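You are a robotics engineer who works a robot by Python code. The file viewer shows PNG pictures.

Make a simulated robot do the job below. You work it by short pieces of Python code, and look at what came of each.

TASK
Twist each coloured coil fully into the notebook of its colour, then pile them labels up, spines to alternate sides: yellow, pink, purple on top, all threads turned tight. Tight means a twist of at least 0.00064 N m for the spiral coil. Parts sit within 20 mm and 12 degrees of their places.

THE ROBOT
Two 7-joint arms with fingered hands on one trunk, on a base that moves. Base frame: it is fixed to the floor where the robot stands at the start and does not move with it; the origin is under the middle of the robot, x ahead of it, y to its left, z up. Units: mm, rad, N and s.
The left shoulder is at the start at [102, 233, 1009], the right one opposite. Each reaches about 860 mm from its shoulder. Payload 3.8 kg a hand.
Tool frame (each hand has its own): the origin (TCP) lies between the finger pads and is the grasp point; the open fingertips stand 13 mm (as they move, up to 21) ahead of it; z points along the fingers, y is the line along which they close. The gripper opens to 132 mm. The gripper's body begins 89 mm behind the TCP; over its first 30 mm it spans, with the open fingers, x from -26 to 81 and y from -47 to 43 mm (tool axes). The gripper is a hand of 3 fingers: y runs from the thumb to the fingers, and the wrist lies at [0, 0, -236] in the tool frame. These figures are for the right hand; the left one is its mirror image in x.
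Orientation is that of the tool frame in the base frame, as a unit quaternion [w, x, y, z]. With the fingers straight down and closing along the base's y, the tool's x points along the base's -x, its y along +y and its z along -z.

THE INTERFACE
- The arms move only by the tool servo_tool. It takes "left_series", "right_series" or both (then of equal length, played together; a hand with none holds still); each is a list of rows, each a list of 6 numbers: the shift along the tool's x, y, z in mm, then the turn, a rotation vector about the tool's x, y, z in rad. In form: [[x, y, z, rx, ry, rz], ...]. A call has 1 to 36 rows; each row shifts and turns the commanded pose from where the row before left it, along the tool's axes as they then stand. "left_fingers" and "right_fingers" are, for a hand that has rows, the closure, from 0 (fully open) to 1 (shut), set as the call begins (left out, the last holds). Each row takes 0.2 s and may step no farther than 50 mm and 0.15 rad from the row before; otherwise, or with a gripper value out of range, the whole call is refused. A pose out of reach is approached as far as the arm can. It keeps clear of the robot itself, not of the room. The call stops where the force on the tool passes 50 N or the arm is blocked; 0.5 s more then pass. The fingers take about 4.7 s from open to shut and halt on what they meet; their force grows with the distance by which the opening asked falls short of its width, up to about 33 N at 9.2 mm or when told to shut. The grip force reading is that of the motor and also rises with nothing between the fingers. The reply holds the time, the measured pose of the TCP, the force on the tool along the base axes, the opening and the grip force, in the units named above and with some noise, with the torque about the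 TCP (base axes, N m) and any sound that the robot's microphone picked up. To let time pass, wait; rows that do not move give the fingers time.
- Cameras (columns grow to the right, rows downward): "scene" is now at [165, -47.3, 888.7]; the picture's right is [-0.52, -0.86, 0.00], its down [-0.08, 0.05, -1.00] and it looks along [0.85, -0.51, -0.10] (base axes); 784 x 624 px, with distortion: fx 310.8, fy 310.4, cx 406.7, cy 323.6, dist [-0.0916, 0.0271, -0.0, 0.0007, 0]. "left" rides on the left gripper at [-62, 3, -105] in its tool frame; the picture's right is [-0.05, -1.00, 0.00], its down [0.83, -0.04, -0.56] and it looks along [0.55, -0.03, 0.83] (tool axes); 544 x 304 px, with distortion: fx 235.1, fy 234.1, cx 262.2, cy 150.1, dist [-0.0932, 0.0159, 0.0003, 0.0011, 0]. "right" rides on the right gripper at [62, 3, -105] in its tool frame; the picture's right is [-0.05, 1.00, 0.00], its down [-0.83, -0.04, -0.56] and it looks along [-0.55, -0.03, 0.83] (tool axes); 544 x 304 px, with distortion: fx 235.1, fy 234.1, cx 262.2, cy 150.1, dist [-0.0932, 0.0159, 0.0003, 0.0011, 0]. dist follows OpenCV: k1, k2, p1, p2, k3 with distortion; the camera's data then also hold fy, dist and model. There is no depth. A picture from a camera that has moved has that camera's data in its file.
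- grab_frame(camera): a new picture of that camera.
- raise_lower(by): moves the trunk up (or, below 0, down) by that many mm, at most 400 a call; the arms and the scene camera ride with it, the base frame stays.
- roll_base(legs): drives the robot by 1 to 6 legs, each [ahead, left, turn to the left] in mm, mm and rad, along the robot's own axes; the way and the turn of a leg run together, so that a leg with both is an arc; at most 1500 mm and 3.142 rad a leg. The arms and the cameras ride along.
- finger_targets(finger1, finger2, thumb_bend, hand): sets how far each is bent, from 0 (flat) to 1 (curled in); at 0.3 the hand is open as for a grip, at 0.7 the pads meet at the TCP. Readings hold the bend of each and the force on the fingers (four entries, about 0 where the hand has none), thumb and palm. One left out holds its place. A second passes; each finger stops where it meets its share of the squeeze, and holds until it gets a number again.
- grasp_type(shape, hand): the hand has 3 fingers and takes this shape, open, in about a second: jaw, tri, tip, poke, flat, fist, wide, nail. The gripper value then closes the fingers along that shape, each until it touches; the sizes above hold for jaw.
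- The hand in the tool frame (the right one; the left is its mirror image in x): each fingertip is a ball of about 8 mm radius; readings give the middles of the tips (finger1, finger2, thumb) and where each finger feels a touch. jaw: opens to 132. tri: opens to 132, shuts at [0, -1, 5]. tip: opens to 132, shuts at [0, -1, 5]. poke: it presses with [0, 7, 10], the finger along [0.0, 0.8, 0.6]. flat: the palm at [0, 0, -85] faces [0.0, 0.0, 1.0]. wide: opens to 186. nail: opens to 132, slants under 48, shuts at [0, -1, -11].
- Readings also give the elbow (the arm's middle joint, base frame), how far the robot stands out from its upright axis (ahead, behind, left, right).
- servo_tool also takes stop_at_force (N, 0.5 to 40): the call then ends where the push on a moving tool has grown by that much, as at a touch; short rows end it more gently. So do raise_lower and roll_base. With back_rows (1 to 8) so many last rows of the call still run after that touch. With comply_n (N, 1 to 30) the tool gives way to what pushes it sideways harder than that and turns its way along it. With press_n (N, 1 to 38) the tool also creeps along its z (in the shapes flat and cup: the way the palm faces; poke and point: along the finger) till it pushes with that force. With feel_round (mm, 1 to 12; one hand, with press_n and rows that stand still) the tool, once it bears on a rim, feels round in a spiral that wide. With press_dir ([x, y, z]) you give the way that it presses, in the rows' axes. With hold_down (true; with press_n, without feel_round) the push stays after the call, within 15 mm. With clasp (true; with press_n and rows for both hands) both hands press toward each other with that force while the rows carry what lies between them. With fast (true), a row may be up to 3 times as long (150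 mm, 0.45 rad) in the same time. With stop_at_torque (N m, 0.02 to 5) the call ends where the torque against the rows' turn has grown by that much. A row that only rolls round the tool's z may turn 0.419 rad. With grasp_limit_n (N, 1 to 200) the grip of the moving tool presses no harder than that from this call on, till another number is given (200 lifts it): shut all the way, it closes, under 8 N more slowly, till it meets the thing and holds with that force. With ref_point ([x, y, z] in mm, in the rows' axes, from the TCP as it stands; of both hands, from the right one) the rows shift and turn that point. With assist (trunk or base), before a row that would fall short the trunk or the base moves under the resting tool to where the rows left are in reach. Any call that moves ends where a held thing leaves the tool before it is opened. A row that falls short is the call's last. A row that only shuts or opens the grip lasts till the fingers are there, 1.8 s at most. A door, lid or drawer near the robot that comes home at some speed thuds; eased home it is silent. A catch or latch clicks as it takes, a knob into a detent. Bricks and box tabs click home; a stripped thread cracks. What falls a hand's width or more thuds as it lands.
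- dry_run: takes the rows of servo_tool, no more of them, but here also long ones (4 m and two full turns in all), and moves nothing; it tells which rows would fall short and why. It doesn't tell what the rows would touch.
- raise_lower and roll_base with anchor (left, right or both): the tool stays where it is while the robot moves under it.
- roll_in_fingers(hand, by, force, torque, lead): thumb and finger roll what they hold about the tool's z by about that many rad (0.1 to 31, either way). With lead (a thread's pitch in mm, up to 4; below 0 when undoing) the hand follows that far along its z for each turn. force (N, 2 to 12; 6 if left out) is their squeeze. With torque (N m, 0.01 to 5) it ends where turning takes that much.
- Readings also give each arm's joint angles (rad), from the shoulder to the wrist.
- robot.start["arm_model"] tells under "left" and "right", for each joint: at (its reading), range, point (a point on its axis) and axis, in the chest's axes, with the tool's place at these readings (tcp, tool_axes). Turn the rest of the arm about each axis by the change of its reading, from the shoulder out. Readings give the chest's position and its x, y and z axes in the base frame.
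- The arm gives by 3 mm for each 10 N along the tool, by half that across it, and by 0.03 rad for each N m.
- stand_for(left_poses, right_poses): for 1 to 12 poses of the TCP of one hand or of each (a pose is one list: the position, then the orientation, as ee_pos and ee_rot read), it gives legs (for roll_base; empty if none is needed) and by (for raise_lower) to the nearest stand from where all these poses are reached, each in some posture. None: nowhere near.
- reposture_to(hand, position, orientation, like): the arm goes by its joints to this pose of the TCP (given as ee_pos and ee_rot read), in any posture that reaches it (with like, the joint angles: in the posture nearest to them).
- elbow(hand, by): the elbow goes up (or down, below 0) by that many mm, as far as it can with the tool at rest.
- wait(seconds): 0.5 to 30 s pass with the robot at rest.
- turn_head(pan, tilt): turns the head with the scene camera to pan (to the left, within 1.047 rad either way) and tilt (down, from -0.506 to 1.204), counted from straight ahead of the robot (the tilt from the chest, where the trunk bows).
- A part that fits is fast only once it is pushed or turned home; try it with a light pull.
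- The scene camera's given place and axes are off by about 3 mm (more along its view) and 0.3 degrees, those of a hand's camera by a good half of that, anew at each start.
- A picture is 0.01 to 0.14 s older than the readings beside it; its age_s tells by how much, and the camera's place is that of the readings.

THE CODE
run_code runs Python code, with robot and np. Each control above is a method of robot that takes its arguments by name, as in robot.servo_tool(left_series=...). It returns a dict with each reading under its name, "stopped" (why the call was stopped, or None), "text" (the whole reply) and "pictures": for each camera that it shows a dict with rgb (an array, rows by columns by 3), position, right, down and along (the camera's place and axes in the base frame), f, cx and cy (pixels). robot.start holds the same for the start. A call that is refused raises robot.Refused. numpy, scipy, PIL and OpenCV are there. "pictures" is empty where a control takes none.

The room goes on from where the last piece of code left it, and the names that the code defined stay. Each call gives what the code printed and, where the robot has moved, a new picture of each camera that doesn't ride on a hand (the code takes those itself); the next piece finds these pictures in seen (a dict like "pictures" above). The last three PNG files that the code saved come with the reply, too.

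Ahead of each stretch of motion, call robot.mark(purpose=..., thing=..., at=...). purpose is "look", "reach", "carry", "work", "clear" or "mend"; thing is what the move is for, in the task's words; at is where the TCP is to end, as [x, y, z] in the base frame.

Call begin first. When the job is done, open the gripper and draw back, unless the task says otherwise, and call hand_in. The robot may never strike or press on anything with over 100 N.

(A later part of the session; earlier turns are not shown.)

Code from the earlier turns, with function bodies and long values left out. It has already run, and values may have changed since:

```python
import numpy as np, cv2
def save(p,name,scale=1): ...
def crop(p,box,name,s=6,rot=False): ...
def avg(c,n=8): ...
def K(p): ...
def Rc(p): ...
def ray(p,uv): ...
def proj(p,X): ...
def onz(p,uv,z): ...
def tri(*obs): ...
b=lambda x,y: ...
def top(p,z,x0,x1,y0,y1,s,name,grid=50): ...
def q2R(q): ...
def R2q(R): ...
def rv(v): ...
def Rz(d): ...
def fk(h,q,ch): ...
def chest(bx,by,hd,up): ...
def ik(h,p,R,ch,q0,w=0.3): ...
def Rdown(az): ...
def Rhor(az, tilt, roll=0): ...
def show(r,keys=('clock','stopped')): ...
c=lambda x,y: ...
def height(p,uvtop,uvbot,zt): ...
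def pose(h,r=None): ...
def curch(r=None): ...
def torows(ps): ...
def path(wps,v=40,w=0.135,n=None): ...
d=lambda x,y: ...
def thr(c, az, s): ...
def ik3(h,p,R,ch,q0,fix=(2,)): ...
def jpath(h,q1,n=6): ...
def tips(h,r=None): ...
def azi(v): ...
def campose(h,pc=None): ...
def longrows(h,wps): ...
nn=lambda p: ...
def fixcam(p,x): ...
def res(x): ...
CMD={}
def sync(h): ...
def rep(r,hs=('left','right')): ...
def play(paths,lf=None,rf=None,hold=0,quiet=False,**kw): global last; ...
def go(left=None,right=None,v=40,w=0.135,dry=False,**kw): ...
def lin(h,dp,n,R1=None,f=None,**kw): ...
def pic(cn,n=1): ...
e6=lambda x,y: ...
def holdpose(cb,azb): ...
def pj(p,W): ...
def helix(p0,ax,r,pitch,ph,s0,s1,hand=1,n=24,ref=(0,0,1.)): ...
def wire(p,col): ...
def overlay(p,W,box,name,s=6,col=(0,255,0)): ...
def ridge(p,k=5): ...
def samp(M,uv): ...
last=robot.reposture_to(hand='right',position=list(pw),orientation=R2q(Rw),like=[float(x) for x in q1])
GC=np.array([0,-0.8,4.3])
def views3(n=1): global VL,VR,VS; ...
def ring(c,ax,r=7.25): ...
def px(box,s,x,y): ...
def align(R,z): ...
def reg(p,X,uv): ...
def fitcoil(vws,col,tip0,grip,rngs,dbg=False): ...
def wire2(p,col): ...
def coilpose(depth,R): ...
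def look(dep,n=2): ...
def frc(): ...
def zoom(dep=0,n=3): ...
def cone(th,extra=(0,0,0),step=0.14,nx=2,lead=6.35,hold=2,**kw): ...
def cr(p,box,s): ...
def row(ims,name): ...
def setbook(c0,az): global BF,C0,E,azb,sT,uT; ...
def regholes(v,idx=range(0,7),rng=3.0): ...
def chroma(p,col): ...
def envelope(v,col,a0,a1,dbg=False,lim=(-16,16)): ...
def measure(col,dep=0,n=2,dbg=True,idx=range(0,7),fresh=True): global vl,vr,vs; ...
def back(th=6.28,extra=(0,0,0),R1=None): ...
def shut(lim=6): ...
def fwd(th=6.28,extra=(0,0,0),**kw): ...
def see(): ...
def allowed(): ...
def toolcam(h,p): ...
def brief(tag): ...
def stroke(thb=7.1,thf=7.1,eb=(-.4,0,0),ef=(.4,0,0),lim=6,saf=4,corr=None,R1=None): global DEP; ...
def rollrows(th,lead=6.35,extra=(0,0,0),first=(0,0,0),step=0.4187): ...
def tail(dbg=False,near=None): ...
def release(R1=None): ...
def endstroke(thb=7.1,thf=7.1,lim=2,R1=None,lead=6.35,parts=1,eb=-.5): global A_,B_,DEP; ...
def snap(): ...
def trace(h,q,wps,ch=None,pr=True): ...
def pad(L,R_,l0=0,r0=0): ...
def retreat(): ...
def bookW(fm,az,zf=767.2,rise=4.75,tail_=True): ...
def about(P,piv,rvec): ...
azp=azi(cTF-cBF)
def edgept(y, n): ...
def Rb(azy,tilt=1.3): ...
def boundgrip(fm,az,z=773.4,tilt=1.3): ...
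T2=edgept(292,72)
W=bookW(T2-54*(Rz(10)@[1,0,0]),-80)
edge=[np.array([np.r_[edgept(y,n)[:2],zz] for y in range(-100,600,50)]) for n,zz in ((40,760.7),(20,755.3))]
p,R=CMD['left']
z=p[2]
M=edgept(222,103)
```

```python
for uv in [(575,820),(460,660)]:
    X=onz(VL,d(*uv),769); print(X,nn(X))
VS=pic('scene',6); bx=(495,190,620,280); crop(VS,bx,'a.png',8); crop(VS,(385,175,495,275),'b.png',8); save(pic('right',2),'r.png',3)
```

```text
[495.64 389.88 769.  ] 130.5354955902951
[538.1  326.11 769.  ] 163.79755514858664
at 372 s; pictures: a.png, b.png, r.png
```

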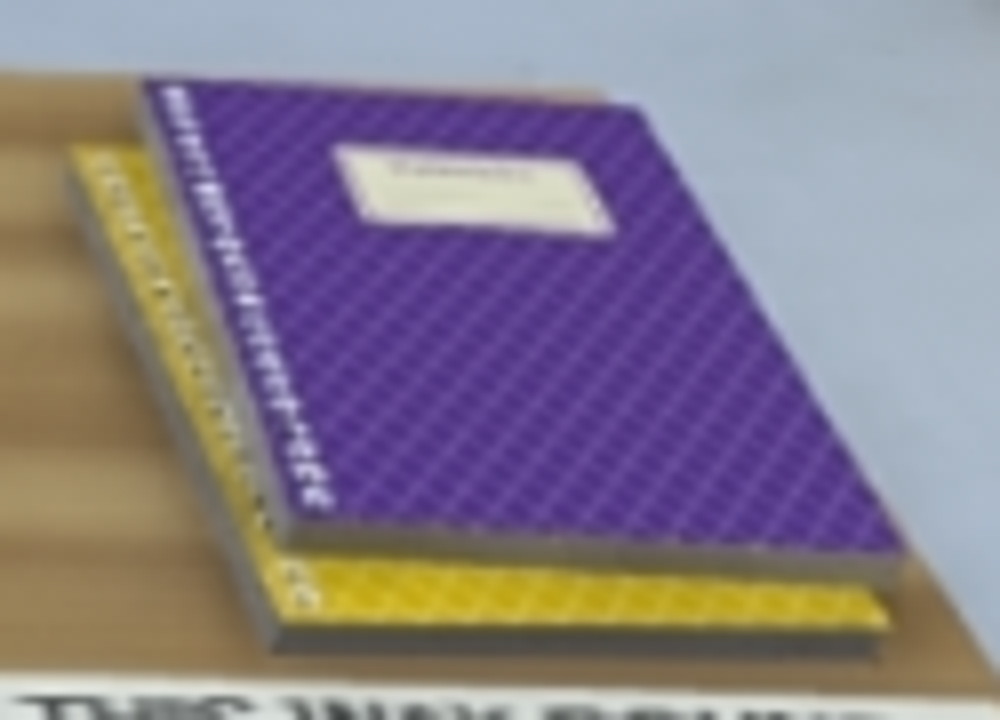

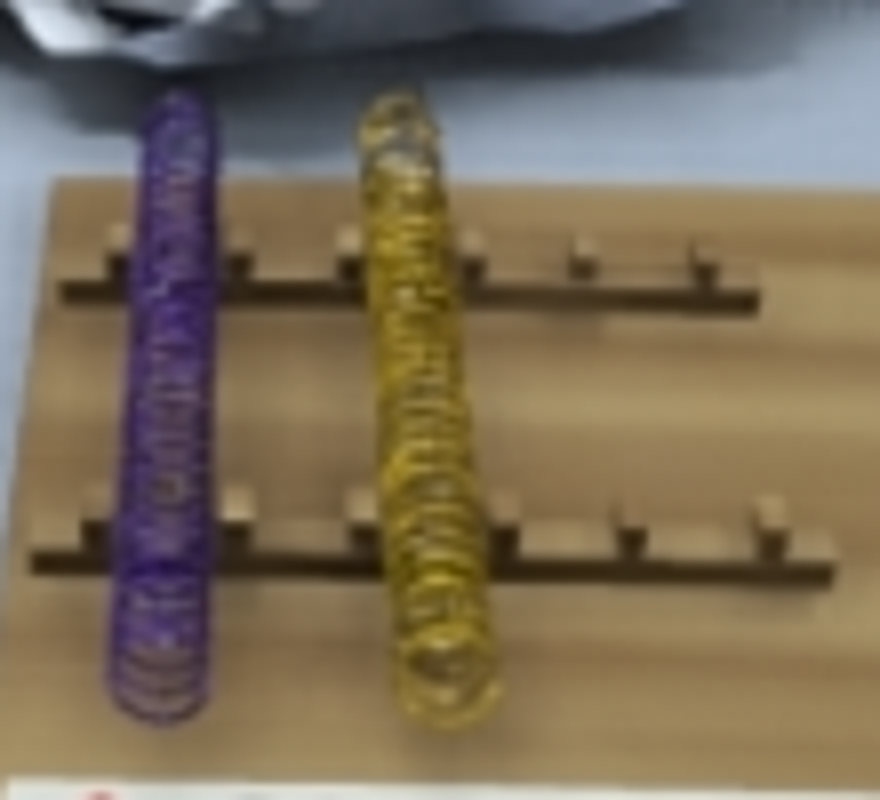

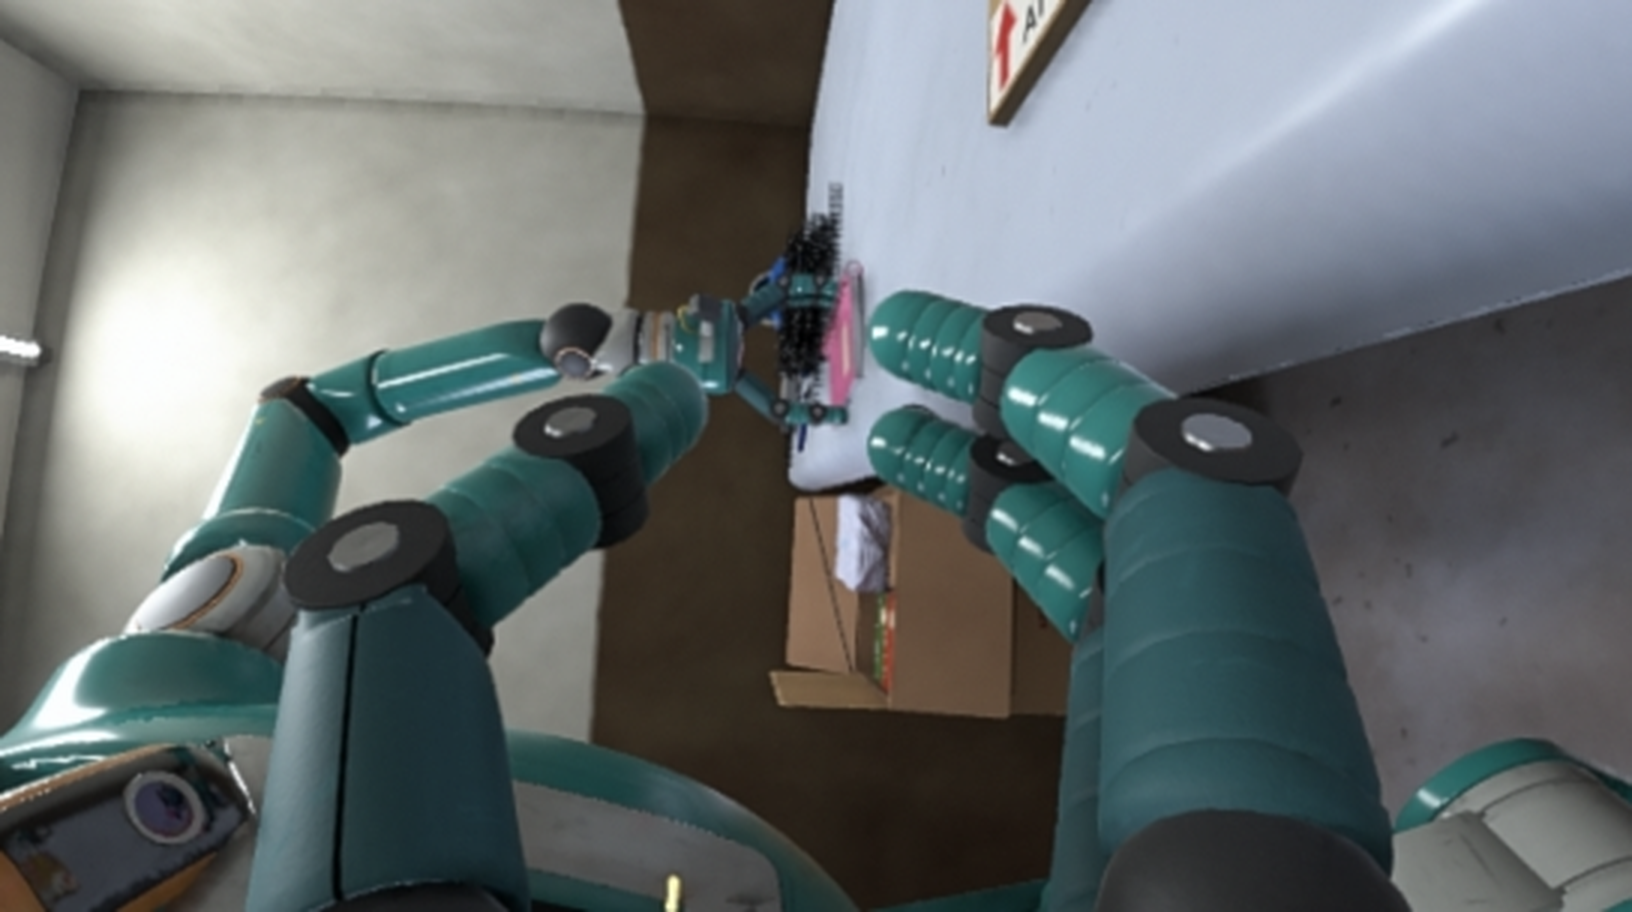

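```python
bx=(495,190,620,280)
PU=np.array([onz(VS,px(bx,8,*c),781.5) for c in [(293,520),(905,557),(636,106),(140,76)]]); YE=np.array([onz(VS,px(bx,8,*c),775) for c in [(276,621),(890,630),(68,143)]])
print(PU,PU.mean(0),azi(PU[3]-PU[0]),azi(PU[2]-PU[1]),np.linalg.norm(PU[1]-PU[0]),np.linalg.norm(PU[3]-PU[0])); print(YE,azi(YE[2]-YE[0]))
T2=edgept(277,72); p,R=CMD['left']; T2[2]=p[2]-0.2
robot.mark(purpose='carry',thing='pink notebook',at=[float(x) for x in T2])
M=edgept(262,77); M[2]=p[2]+0.5
wp=[(M,Rb(10,2.4)),(T2,Rb(9,1.8))]
if go(left=wp,v=18,dry=True):
    ok=go(left=wp,v=18,hold=2); print(tips('left'))
views3(1); save(VL,'l.png',2); crop(VR,(250,70,310,160),'r.png',8)
```

```text
[[ 640.6  -352.85  781.5 ]
 [ 651.8  -449.36  781.5 ]
 [ 796.39 -433.49  781.5 ]
 [ 785.24 -336.12  781.5 ]] [ 718.51 -392.96  781.5 ] 6.59674289799405 6.266327578553163 97.15905348164823 145.60816015561684
[[ 623.03 -350.64  775.  ]
 [ 641.19 -447.41  775.  ]
 [ 767.4  -323.02  775.  ]] 10.830850736709637
5 every row is in reach
left fingertips at the last pose, as now bent (base frame): [[512.0, 274.0, 772.0], [509.0, 298.0, 772.0], [391.0, 268.0, 768.0]]
t 373.2 ["left joints allow a turn about the tool's z of: [0.175, -6.283]"]
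  left ee_pos: [453.4, 277.3, 773.4]; wrist_force: [-0.7, 0.6, 0.6]; mean force: [0.34, 0.14, 0.12]; moment: [0.0, 0.02, 0.01]; opening: 103.3; grip_force: 3.9; bend: [0.39, 0.39, 0.39]; finger forces: [1.9, 2.1, 0.1, 0.0, 3.8, 0.1]; fingertips: [[-12.1, 58.8, 6.3], [12.3, 59.1, 5.1], [0.0, -61.8, 4.4]]; touch: [[-11.4, 52.4, 5.5], [11.9, 52.2, 4.7], [-0.3, -55.9, 6.8]]; joint angles: [0.616, 2.133, -1.78, 2.025, -1.159, 0.173, -2.929]; elbow: [371.8, 248.8, 1303.6]
   meas-cmd [ 1.16  0.3  -1.55] [-0.05 -0.07 -0.08]
[[513.54 274.49 769.03]
 [510.01 298.63 770.21]
 [392.52 267.74 766.99]]
at 374 s; pictures: scene, l.png, r.png
```

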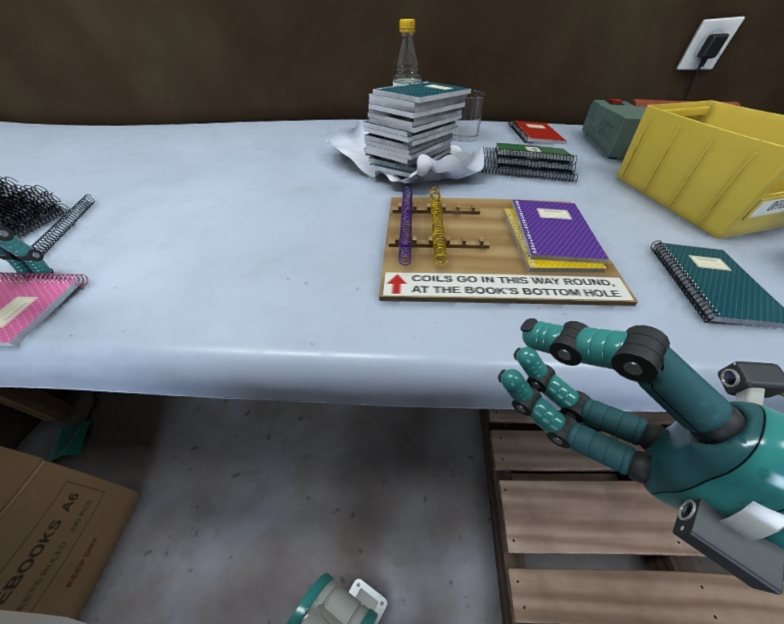

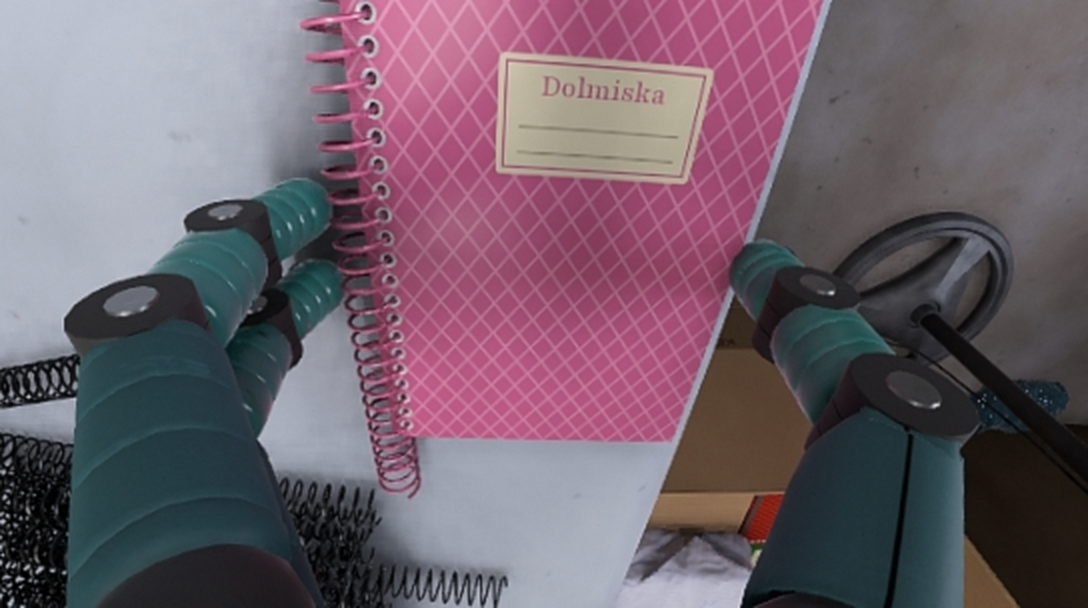

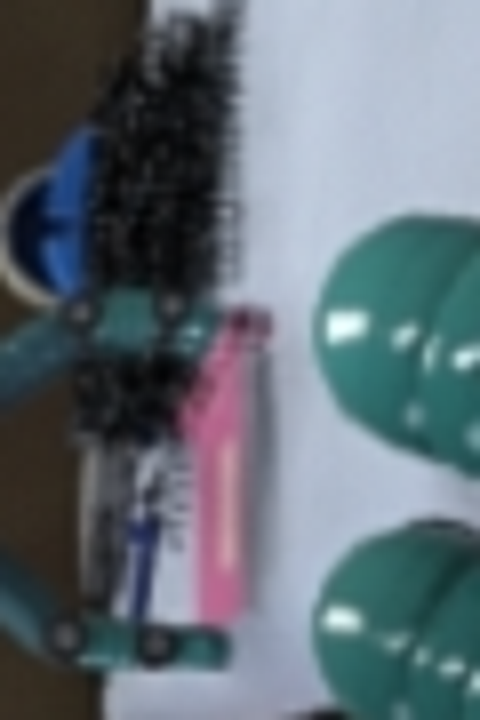

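```python
sync('left'); PINKP=CMD['left']; PINK_IN=VL
azu=6.45; cu=PU.mean(0); gu=cu+Rz(azu)@[-2,9,0]; gu[2]=785; Ru=Rdown(azu+90)
p,R=CMD['left']
wp=[(p+[0,0,22],R),(np.array([500,200,822]),Rdown(30)),(np.array([620,-100,838]),Rdown(72)),(np.array([700,-335,828]),Rdown(93)),(gu+[0,0,24],Ru)]
trace('left',last['left_joint angles'],[CMD['left']]+wp+[(gu,Ru)])
if go(left=wp,dry=True):
    robot.mark(purpose='clear',thing='pink notebook',at=[float(x) for x in p+[0,0,22]])
    ok=lin('left',[0,0,0],1,f=0.39,grasp_limit_n=8); PINK_FREE=pic('left',2)
    if ok and max(last['left_finger forces'])<0.6:
        robot.mark(purpose='reach',thing='purple notebook',at=[float(x) for x in gu])
        ok=go(left=wp)
        views3(2); overlay(VL,[PU[[0,1,2,3,0]],YE[[1,0,2]]],(0,0,544,304),'l.png',3)
    save(PINK_FREE,'a.png',2)
```

```text
[453.18 277.83 796.07] 9 [ 0.68  2.2  -1.81  2.05 -1.11  0.23 -2.99] 0.0
[500 200 822] 30 [ 0.59  2.21 -1.43  2.18 -1.41  0.46 -2.12] 0.0
[ 620 -100  838] 72 [ 1.06  1.39 -1.05  2.05 -1.74  1.35 -0.56] 0.0
[ 700 -335  828] 93 [ 1.41  0.65 -1.12  1.23 -1.82  1.51 -0.27] 0.0
[ 715.51 -384.24  809.  ] 96 [ 1.49  0.45 -1.19  0.88 -1.79  1.43 -0.33] 0.0
[ 715.51 -384.24  785.  ] 96 [ 1.47  0.42 -1.22  0.82 -1.79  1.39 -0.35] 0.0
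20 every row is in reach
left fingertips at the last pose, as now bent (base frame): [[720.0, -325.0, 802.0], [696.0, -328.0, 803.0], [722.0, -447.0, 803.0]]
t 377.3 ["left joints allow a turn about the tool's z of: [0.175, -6.283]"]
  left ee_pos: [453.6, 277.0, 773.2]; wrist_force: [0.0, 0.1, 0.2]; mean force: [-0.02, 0.2, 0.22]; moment: [0.05, 0.02, 0.01]; opening: 112.0; grip_force: 0.1; bend: [0.36, 0.36, 0.37]; finger forces: [0.1, 0.1, 0.0, 0.1, 0.1, 0.0]; fingertips: [[-12.0, 63.9, 6.1], [12.3, 64.1, 5.0], [0.6, -66.4, 4.5]]; joint angles: [0.614, 2.131, -1.778, 2.025, -1.162, 0.171, -2.925]; elbow: [371.8, 248.8, 1303.6]
   meas-cmd [ 0.42 -0.83 -0.87] [ 0.07 -0.2   0.02]
t 381.8 ["left joints allow a turn about the tool's z of: [2.618, -3.491]"]
  left ee_pos: [714.4, -385.6, 807.9]; wrist_force: [-0.7, -0.3, -0.4]; moment: [-0.01, -0.02, -0.03]; opening: 113.1; grip_force: 0.2; bend: [0.36, 0.36, 0.36]; finger forces: [0.1, 0.0, 0.1, 0.0, 0.1, 0.0]; fingertips: [[-12.0, 63.9, 6.1], [12.3, 64.1, 5.0], [-0.1, -66.3, 4.4]]; joint angles: [1.459, 0.431, -1.103, 0.887, -1.878, 1.477, -0.328]; elbow: [561.6, -131.7, 1081.7]
   meas-cmd [-1.11 -1.36 -1.1 ] [ 0.24 -0.22 -0.03]
at 382 s; pictures: scene, l.png, a.png
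```

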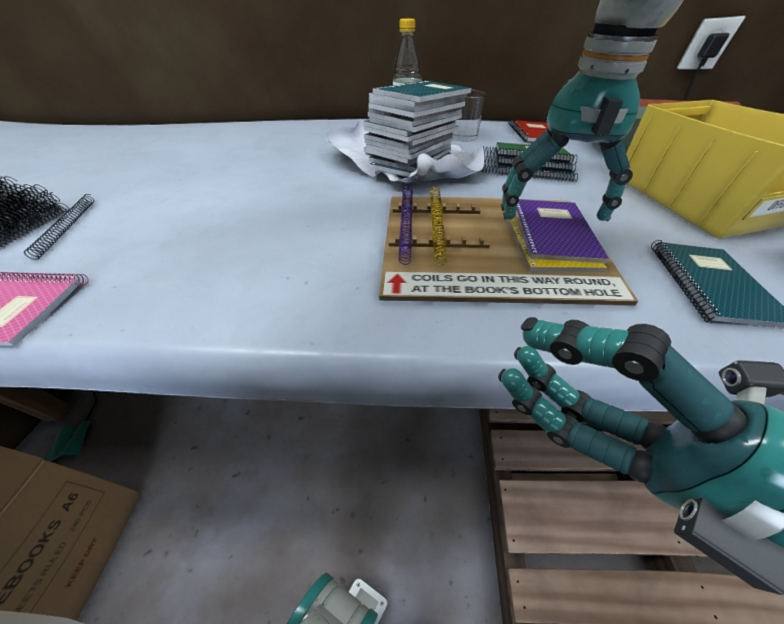

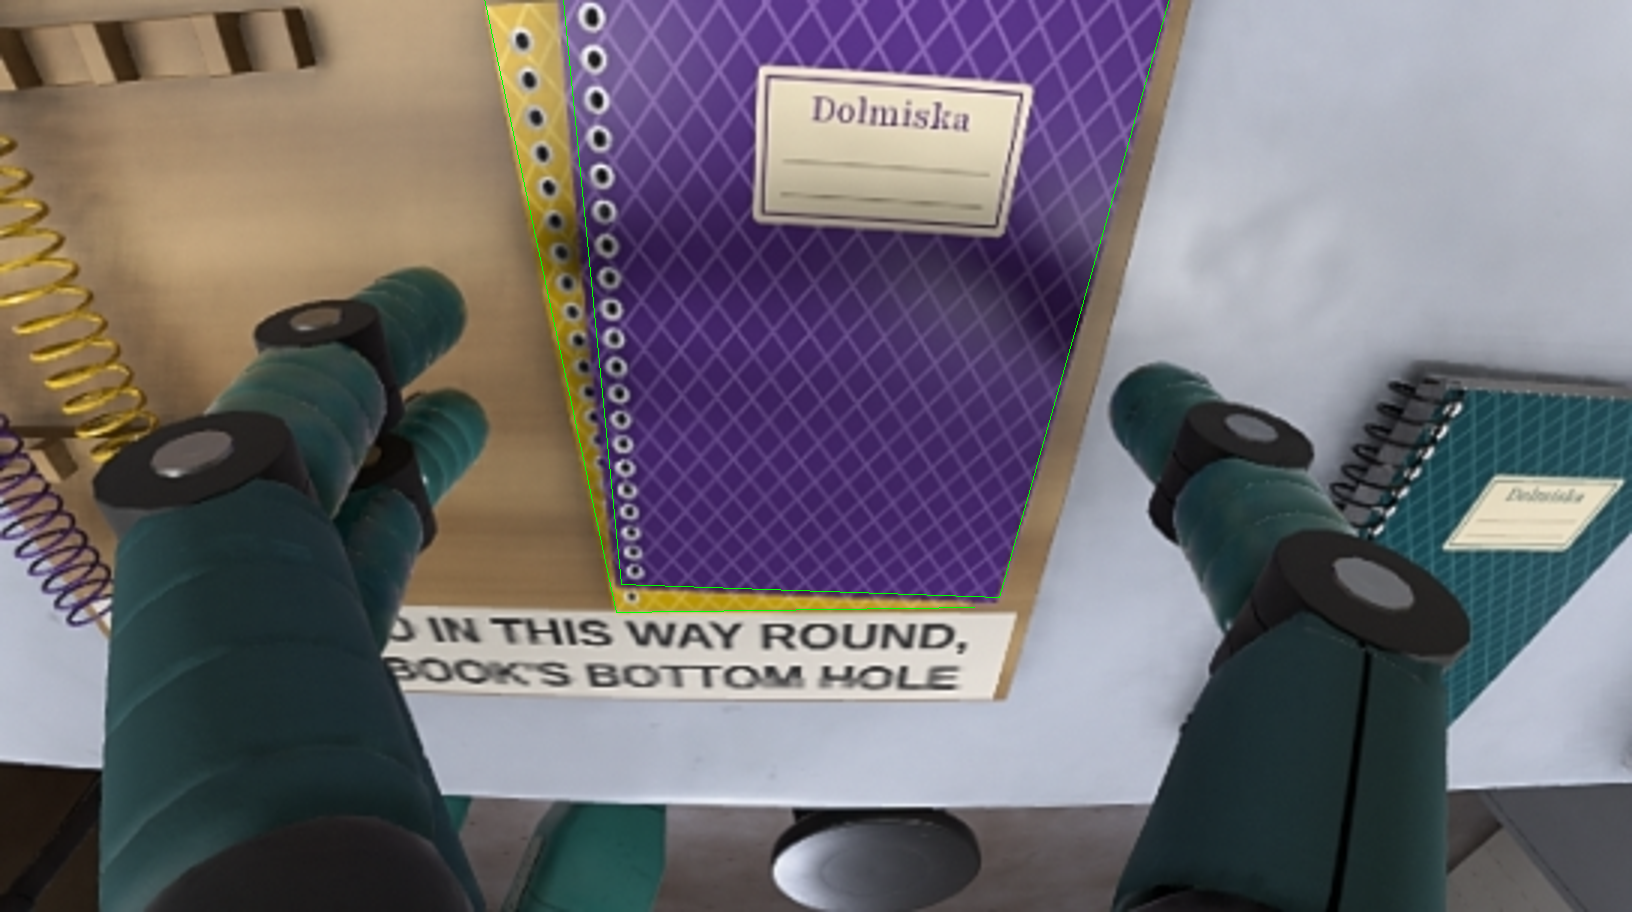

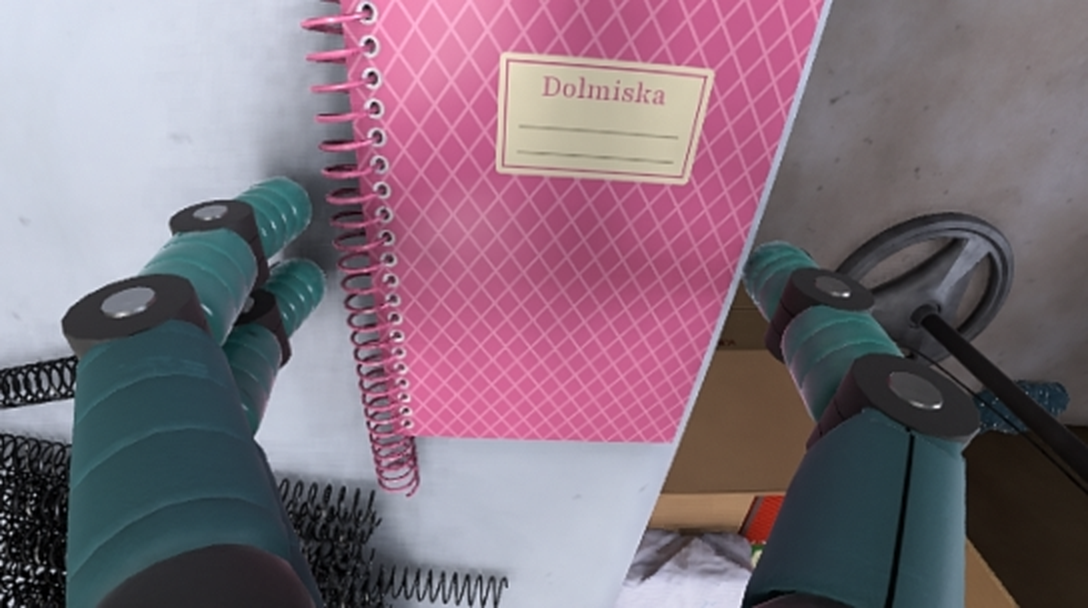

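```python
sync('left'); p,R=CMD['left']
ok=play({'left':[(p,R)]+[(gu+[0,0,dz],Ru) for dz in (20,13,6,2,0)]},lf=0.35,hold=1)
if ok and max(last['left_finger forces'])<1: ok=lin('left',[0,0,0],1,f=0.545,grasp_limit_n=8)
print(tips('left'))
views3(1); save(VL,'l.png',2); crop(VS,(480,170,650,300),'c.png',5)
```

```text
t 383.0 ["left joints allow a turn about the tool's z of: [2.618, -3.491]"]
  left ee_pos: [717.0, -383.1, 784.5]; wrist_force: [-0.4, 0.1, 0.3]; moment: [0.02, -0.01, 0.01]; opening: 120.3; grip_force: 0.1; bend: [0.33, 0.33, 0.34]; finger forces: [0.0, 0.1, 0.1, 0.0, 0.0, 0.1]; fingertips: [[-11.7, 67.9, 4.7], [12.1, 69.0, 5.3], [-0.2, -68.7, 4.4]]; joint angles: [1.436, 0.401, -1.114, 0.817, -1.881, 1.433, -0.37]; elbow: [559.3, -137.8, 1072.1]
   meas-cmd [ 1.49  1.14 -0.5 ] [ 0.1   0.24 -0.03]
t 384.3 ["left joints allow a turn about the tool's z of: [2.618, -3.491]"]
  left ee_pos: [717.3, -382.7, 785.0]; wrist_force: [0.2, 0.7, -0.3]; mean force: [-0.29, 0.35, 0.14]; moment: [0.03, -0.01, -0.03]; opening: 93.7; grip_force: 7.5; bend: [0.43, 0.43, 0.4]; finger forces: [3.1, 3.6, 0.0, 0.0, 6.3, 0.0]; fingertips: [[-11.8, 51.6, 4.7], [12.5, 52.1, 4.5], [-0.2, -59.3, 4.4]]; touch: [[-12.3, 46.2, 6.5], [10.6, 46.6, 4.5], [-0.6, -51.5, 3.6]]; joint angles: [1.436, 0.401, -1.114, 0.819, -1.881, 1.433, -0.368]; elbow: [559.3, -137.8, 1072.2]
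   meas-cmd [1.79 1.54 0.  ] [0.1  0.24 0.09]
[[ 723.13 -330.08  780.37]
 [ 698.93 -332.35  780.66]
 [ 724.23 -441.58  780.47]]
at 384 s; pictures: scene, l.png, c.png
```

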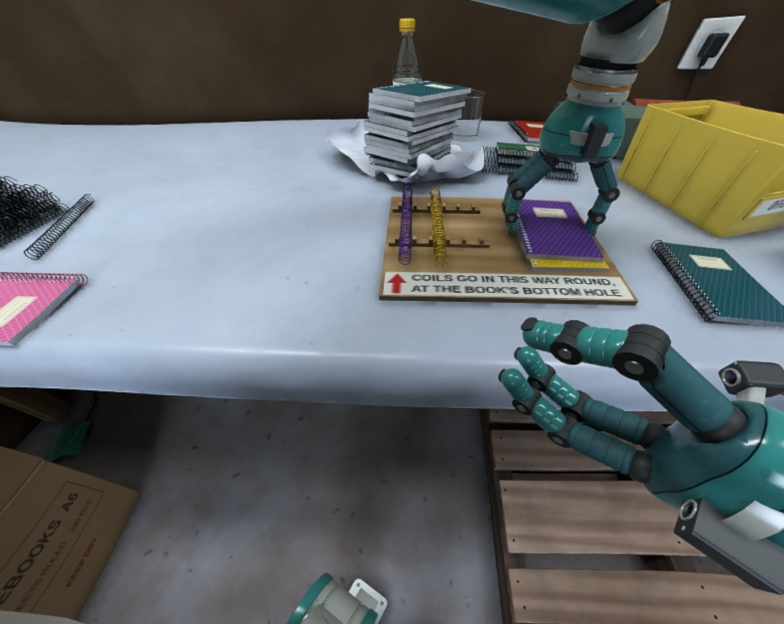

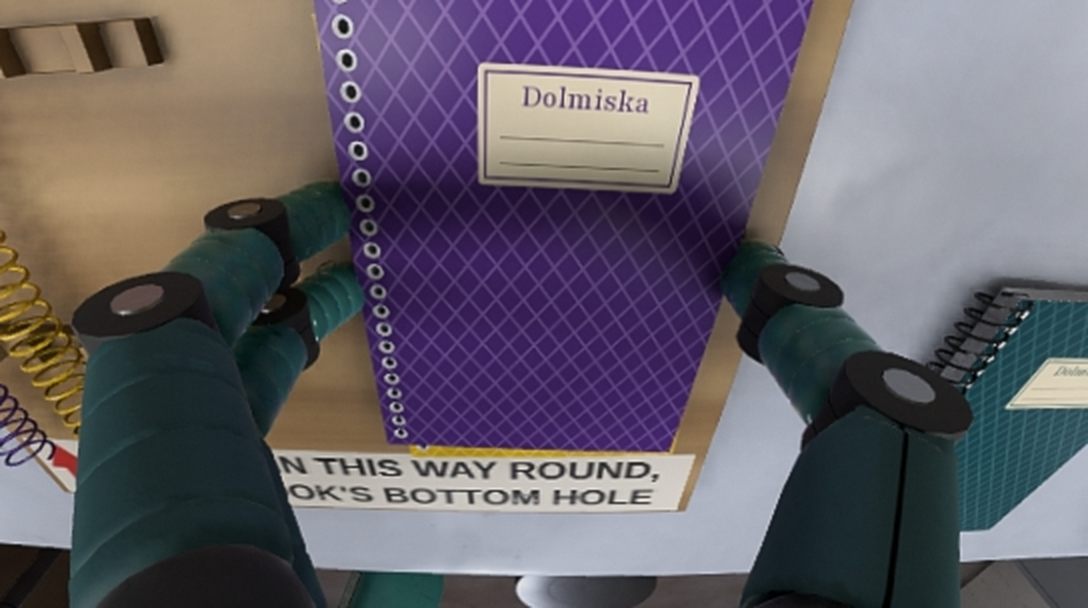

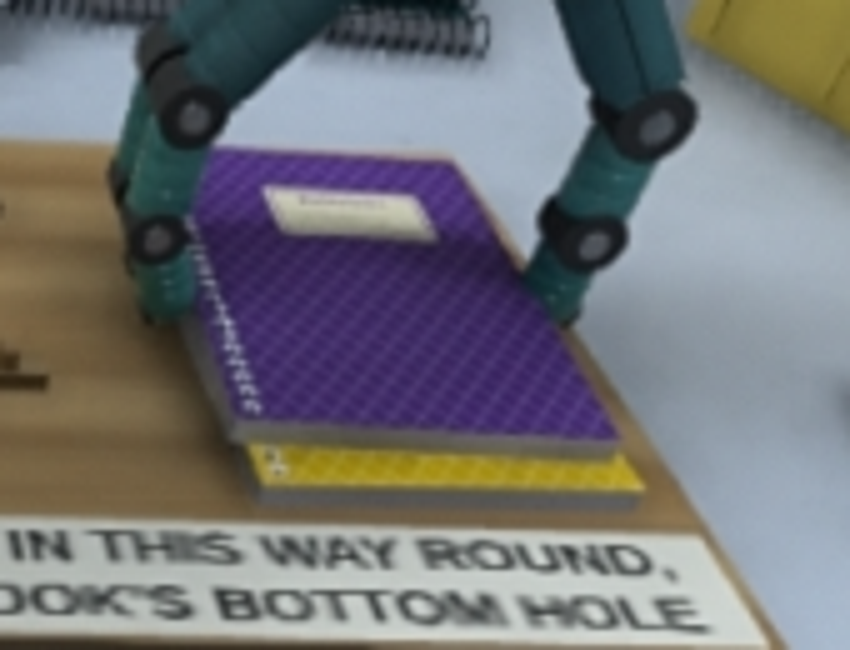

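```python
pt=np.array([496.,-116.5,775.]); Rt=Rdown(150)
robot.mark(purpose='carry',thing='purple notebook',at=[float(x) for x in pt])
ok=lin('left',[0,0,8],2)
p,R=CMD['left']
if ok and last['left_opening']>90 and last['left_finger forces'][4]>4:
    wp=[(p+[-6,6,24],R),(np.array([620,-262,826]),Rdown(122)),(np.array([508,-128,816]),Rdown(148)),(pt+[0,0,18],Rt),(pt+[0,0,5],Rt),(pt,Rt)]
    if go(left=wp,v=30,dry=True): ok=go(left=wp,v=30,hold=2)
print(tips('left'))
views3(2); save(VL,'l.png',3); crop(VS,(200,230,420,430),'c.png',4)
```

```text
t 385.3 ["left joints allow a turn about the tool's z of: [2.618, -3.491]"]
  left ee_pos: [717.1, -385.0, 792.3]; wrist_force: [-1.1, -1.0, -0.1]; moment: [0.02, -0.01, -0.01]; opening: 90.6; grip_force: 8.3; bend: [0.43, 0.43, 0.41]; finger forces: [3.4, 4.2, 0.0, 0.0, 7.4, 0.1]; fingertips: [[-11.8, 51.6, 4.7], [12.5, 52.1, 4.5], [0.5, -58.0, 4.0]]; touch: [[-11.8, 45.4, 5.6], [11.3, 46.2, 5.6], [0.4, -52.3, 3.4]]; joint angles: [1.443, 0.414, -1.11, 0.84, -1.876, 1.447, -0.36]; elbow: [560.1, -135.4, 1073.6]
   meas-cmd [ 1.59 -0.76 -0.7 ] [ 0.1   0.24 -0.03]
15 every row is in reach
left fingertips at the last pose, as now bent (base frame): [[458.0, -80.0, 771.0], [446.0, -100.0, 771.0], [547.0, -145.0, 771.0]]
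t 388.7 ["left joints allow a turn about the tool's z of: [4.363, -2.269]"]
  left ee_pos: [496.9, -115.7, 774.8]; wrist_force: [0.3, 0.2, -0.7]; mean force: [-0.24, -0.01, -0.77]; moment: [-0.01, -0.03, 0.0]; opening: 90.6; grip_force: 8.1; bend: [0.43, 0.43, 0.41]; finger forces: [3.4, 4.1, 0.1, 0.1, 7.4, 0.0]; fingertips: [[-11.8, 51.6, 4.7], [12.5, 52.1, 4.5], [0.5, -58.0, 4.0]]; touch: [[-12.1, 45.9, 5.4], [11.0, 46.4, 5.4], [-0.1, -51.7, 2.9]]; joint angles: [0.723, 1.227, -0.946, 2.342, -2.093, 1.457, 1.117]; elbow: [494.7, 179.6, 1059.1]
   meas-cmd [ 0.9  0.8 -0.2] [-0.02  0.26 -0.25]
[[ 458.25  -79.51  770.26]
 [ 445.58 -100.25  770.53]
 [ 546.73 -145.36  770.59]]
at 389 s; pictures: scene, l.png, c.png
```

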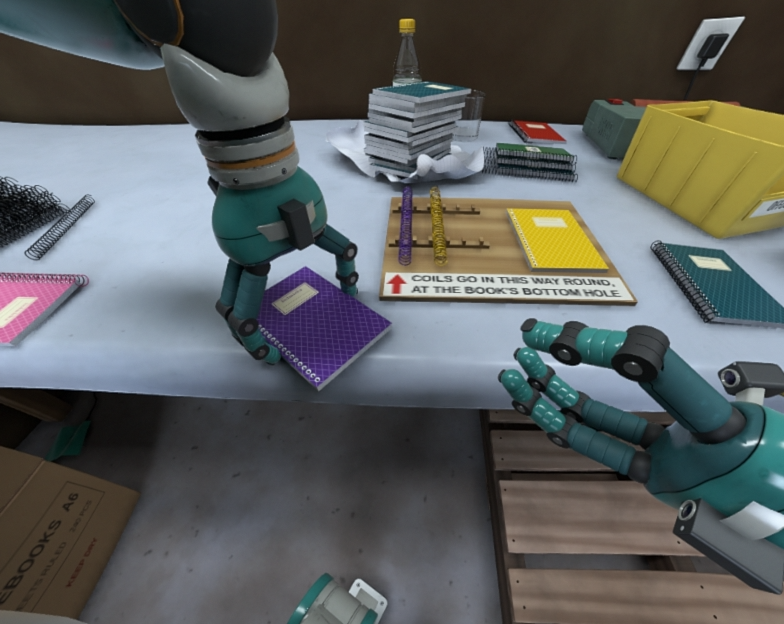

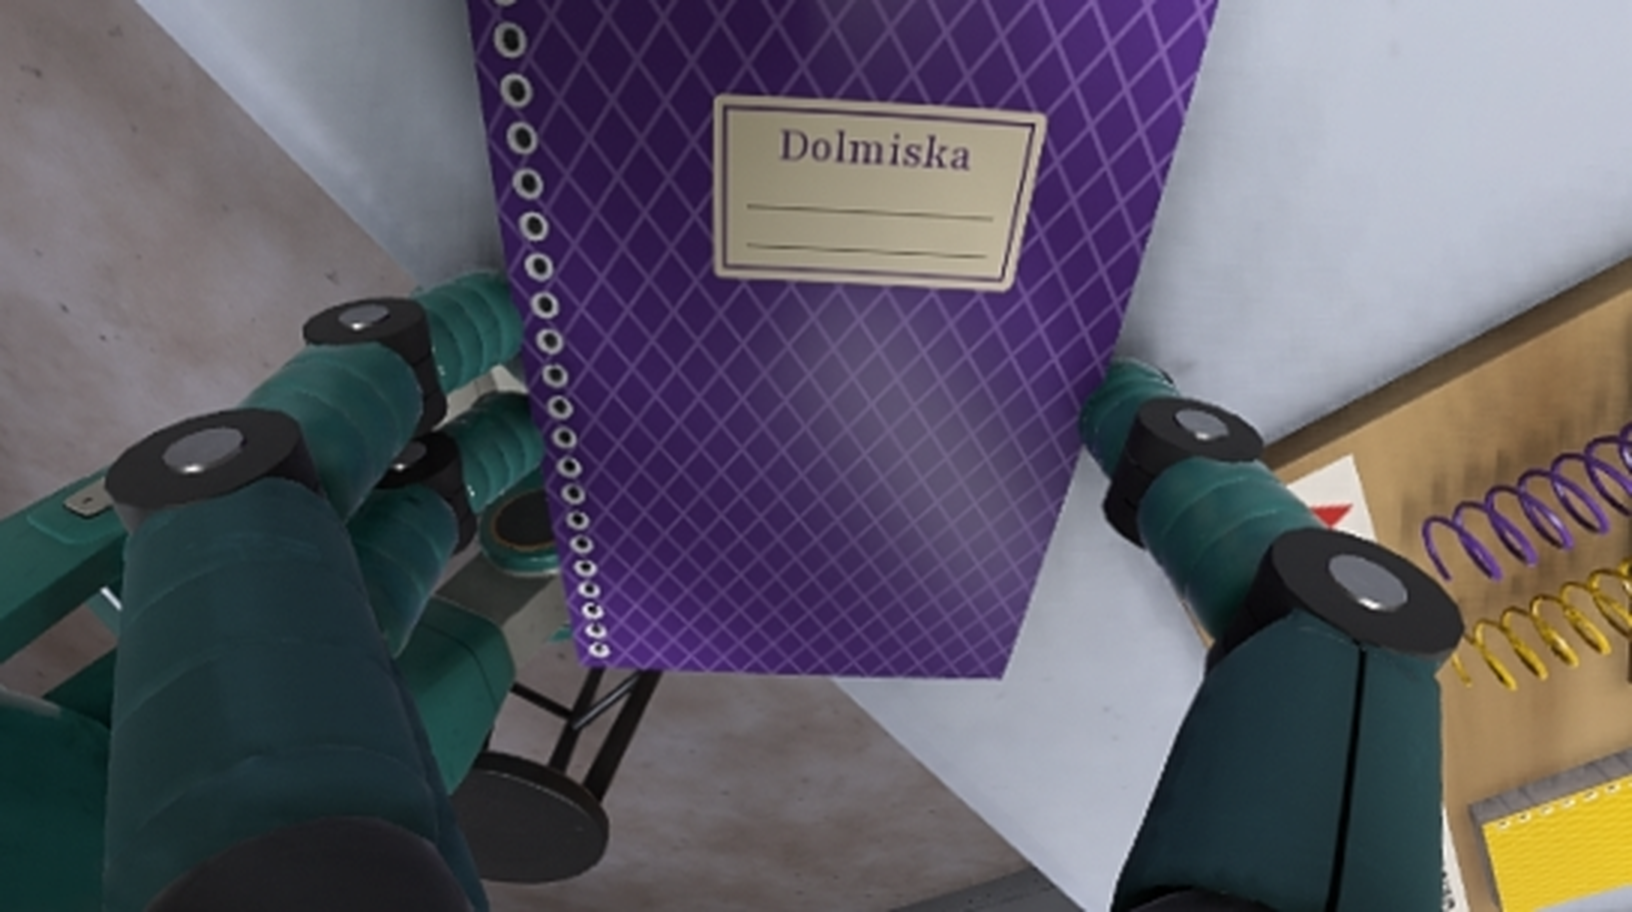

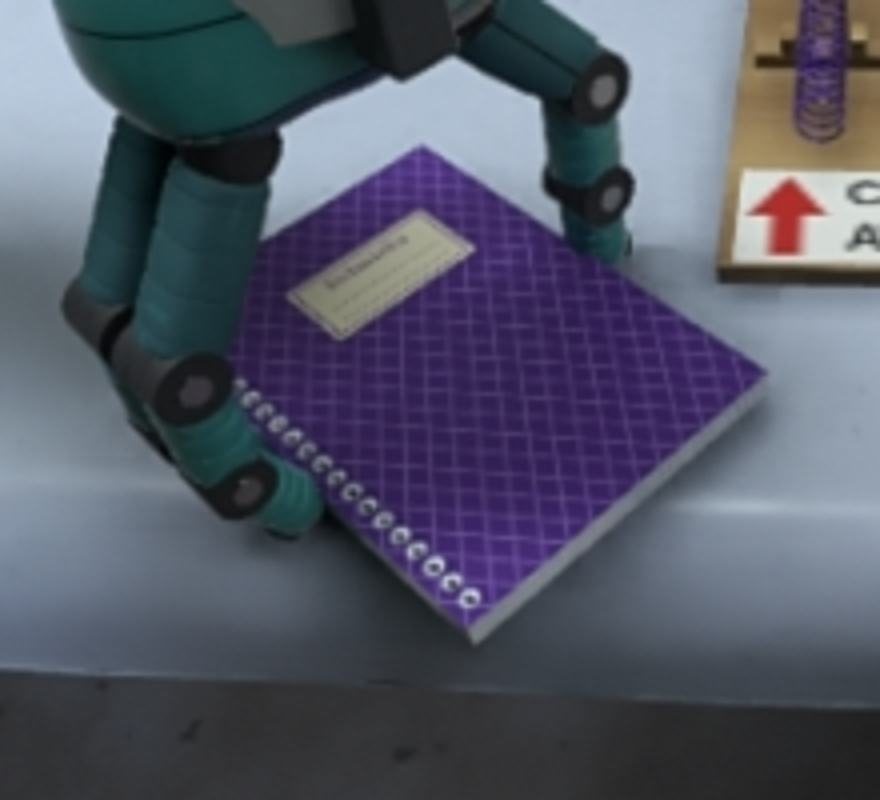

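```python
bx=(385,175,495,275)
n_,f_=onz(VS,px(bx,8,160,685),781.8),onz(VS,px(bx,8,180,125),781.8); print(n_,f_,azi(f_-n_),np.linalg.norm(f_-n_),tri((VL,d(1440,548)),(VS,px(bx,8,160,685))))
ny_,fy_=onz(VS,px(bx,8,447,690),781.8),onz(VS,px(bx,8,397,125),781.8); print(ny_,fy_,azi(fy_-ny_),np.linalg.norm(fy_-ny_))
cc=(n_+f_)/2; azc=azi(f_-n_); RC=Rdown(azc+90)@rv([np.radians(8),0,0]); gc=cc-RC@GC; print(gc,RC[:,2])
ok=lin('left',[0,0,-2.8],2,R1=Rb(150,-1.2),hold=1)
robot.mark(purpose='clear',thing='purple notebook',at=[496,-116,800])
if ok: ok=lin('left',[0,0,0],1,f=0.44)
if ok and np.linalg.norm(last['left_wrist_force'])<5 and abs(azc-9)<2 and np.linalg.norm(cc[:2]-[690,-185])<6:
    robot.mark(purpose='reach',thing='purple coil',at=[float(x) for x in gc])
    p,R=CMD['left']; ok=lin('left',[0,0,16],2,quiet=True)
    ok=ok and go(left=[(np.array([540,-128,822]),Rdown(138)),(gc+[-14,0,36],RC),(gc+[0,0,25],RC)],lf=0.85,v=30)
views3(2); overlay(VL,[np.array([n_,f_]),ring(n_,f_-n_),ring(cc,f_-n_),ring(f_,f_-n_)],(0,0,544,304),'l.png',3);
```

```text
[ 598.58 -200.98  781.8 ] [ 780.95 -169.85  781.8 ] 9.685644801363175 185.01234489745292 (array([ 598.7 , -200.65,  780.54]), [0.9, 0.9])
[ 605.35 -243.23  781.8 ] [ 789.21 -212.72  781.8 ] 9.422198690711854 186.3726895724264
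[ 689.53 -184.04  785.95] [ 0.02 -0.14 -0.99]
t 389.4 ["left joints allow a turn about the tool's z of: [4.363, -2.269]"]
  left ee_pos: [496.8, -116.1, 774.2]; wrist_force: [0.3, -0.4, 3.6]; moment: [0.15, 0.17, 0.0]; opening: 90.5; grip_force: 7.9; bend: [0.43, 0.43, 0.41]; finger forces: [6.8, 4.4, 0.0, 0.0, 7.1, 0.0]; fingertips: [[-12.0, 53.0, 4.7], [12.5, 52.1, 4.5], [0.5, -58.0, 4.0]]; touch: [[-13.2, 52.1, 9.6], [11.2, 46.2, 5.4], [0.7, -51.8, 2.8]]; joint angles: [0.712, 1.229, -0.946, 2.351, -2.114, 1.45, 1.127]; elbow: [491.9, 181.0, 1058.8]
   meas-cmd [0.8 0.4 2. ] [0.22 0.55 0.  ]
t 391.1 ["left joints allow a turn about the tool's z of: [4.363, -2.269]"]
  left ee_pos: [496.7, -116.1, 774.1]; wrist_force: [0.2, 0.2, 0.0]; mean force: [-0.3, -0.2, -0.19]; moment: [0.0, -0.03, -0.02]; opening: 103.3; grip_force: 0.1; bend: [0.39, 0.39, 0.39]; finger forces: [0.0, 0.0, 0.1, 0.1, 0.0, 0.1]; fingertips: [[-11.6, 60.2, 4.4], [11.5, 60.3, 4.5], [0.0, -62.5, 4.1]]; joint angles: [0.714, 1.229, -0.946, 2.351, -2.112, 1.45, 1.127]; elbow: [491.9, 181.0, 1058.8]
   meas-cmd [0.7 0.4 1.9] [0.22 0.55 0.  ]
t 394.3 ["left joints allow a turn about the tool's z of: [2.793, -3.316]"]
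  left ee_pos: [691.0, -183.5, 810.4]; wrist_force: [0.1, 0.2, -0.4]; moment: [0.0, -0.01, -0.01]; opening: 26.5; grip_force: 0.0; bend: [0.62, 0.62, 0.62]; finger forces: [0.0, 0.0, 0.1, 0.0, 0.0, 0.0]; fingertips: [[-11.7, 21.8, 4.8], [11.8, 21.3, 5.4], [0.6, -22.5, 3.9]]; joint angles: [1.037, 1.096, -0.911, 1.691, -1.813, 1.353, -0.227]; elbow: [546.2, 110.0, 1079.7]
   meas-cmd [ 1.47  0.54 -0.55] [0.05 0.12 0.2 ]
at 394 s; pictures: scene, l.png
```

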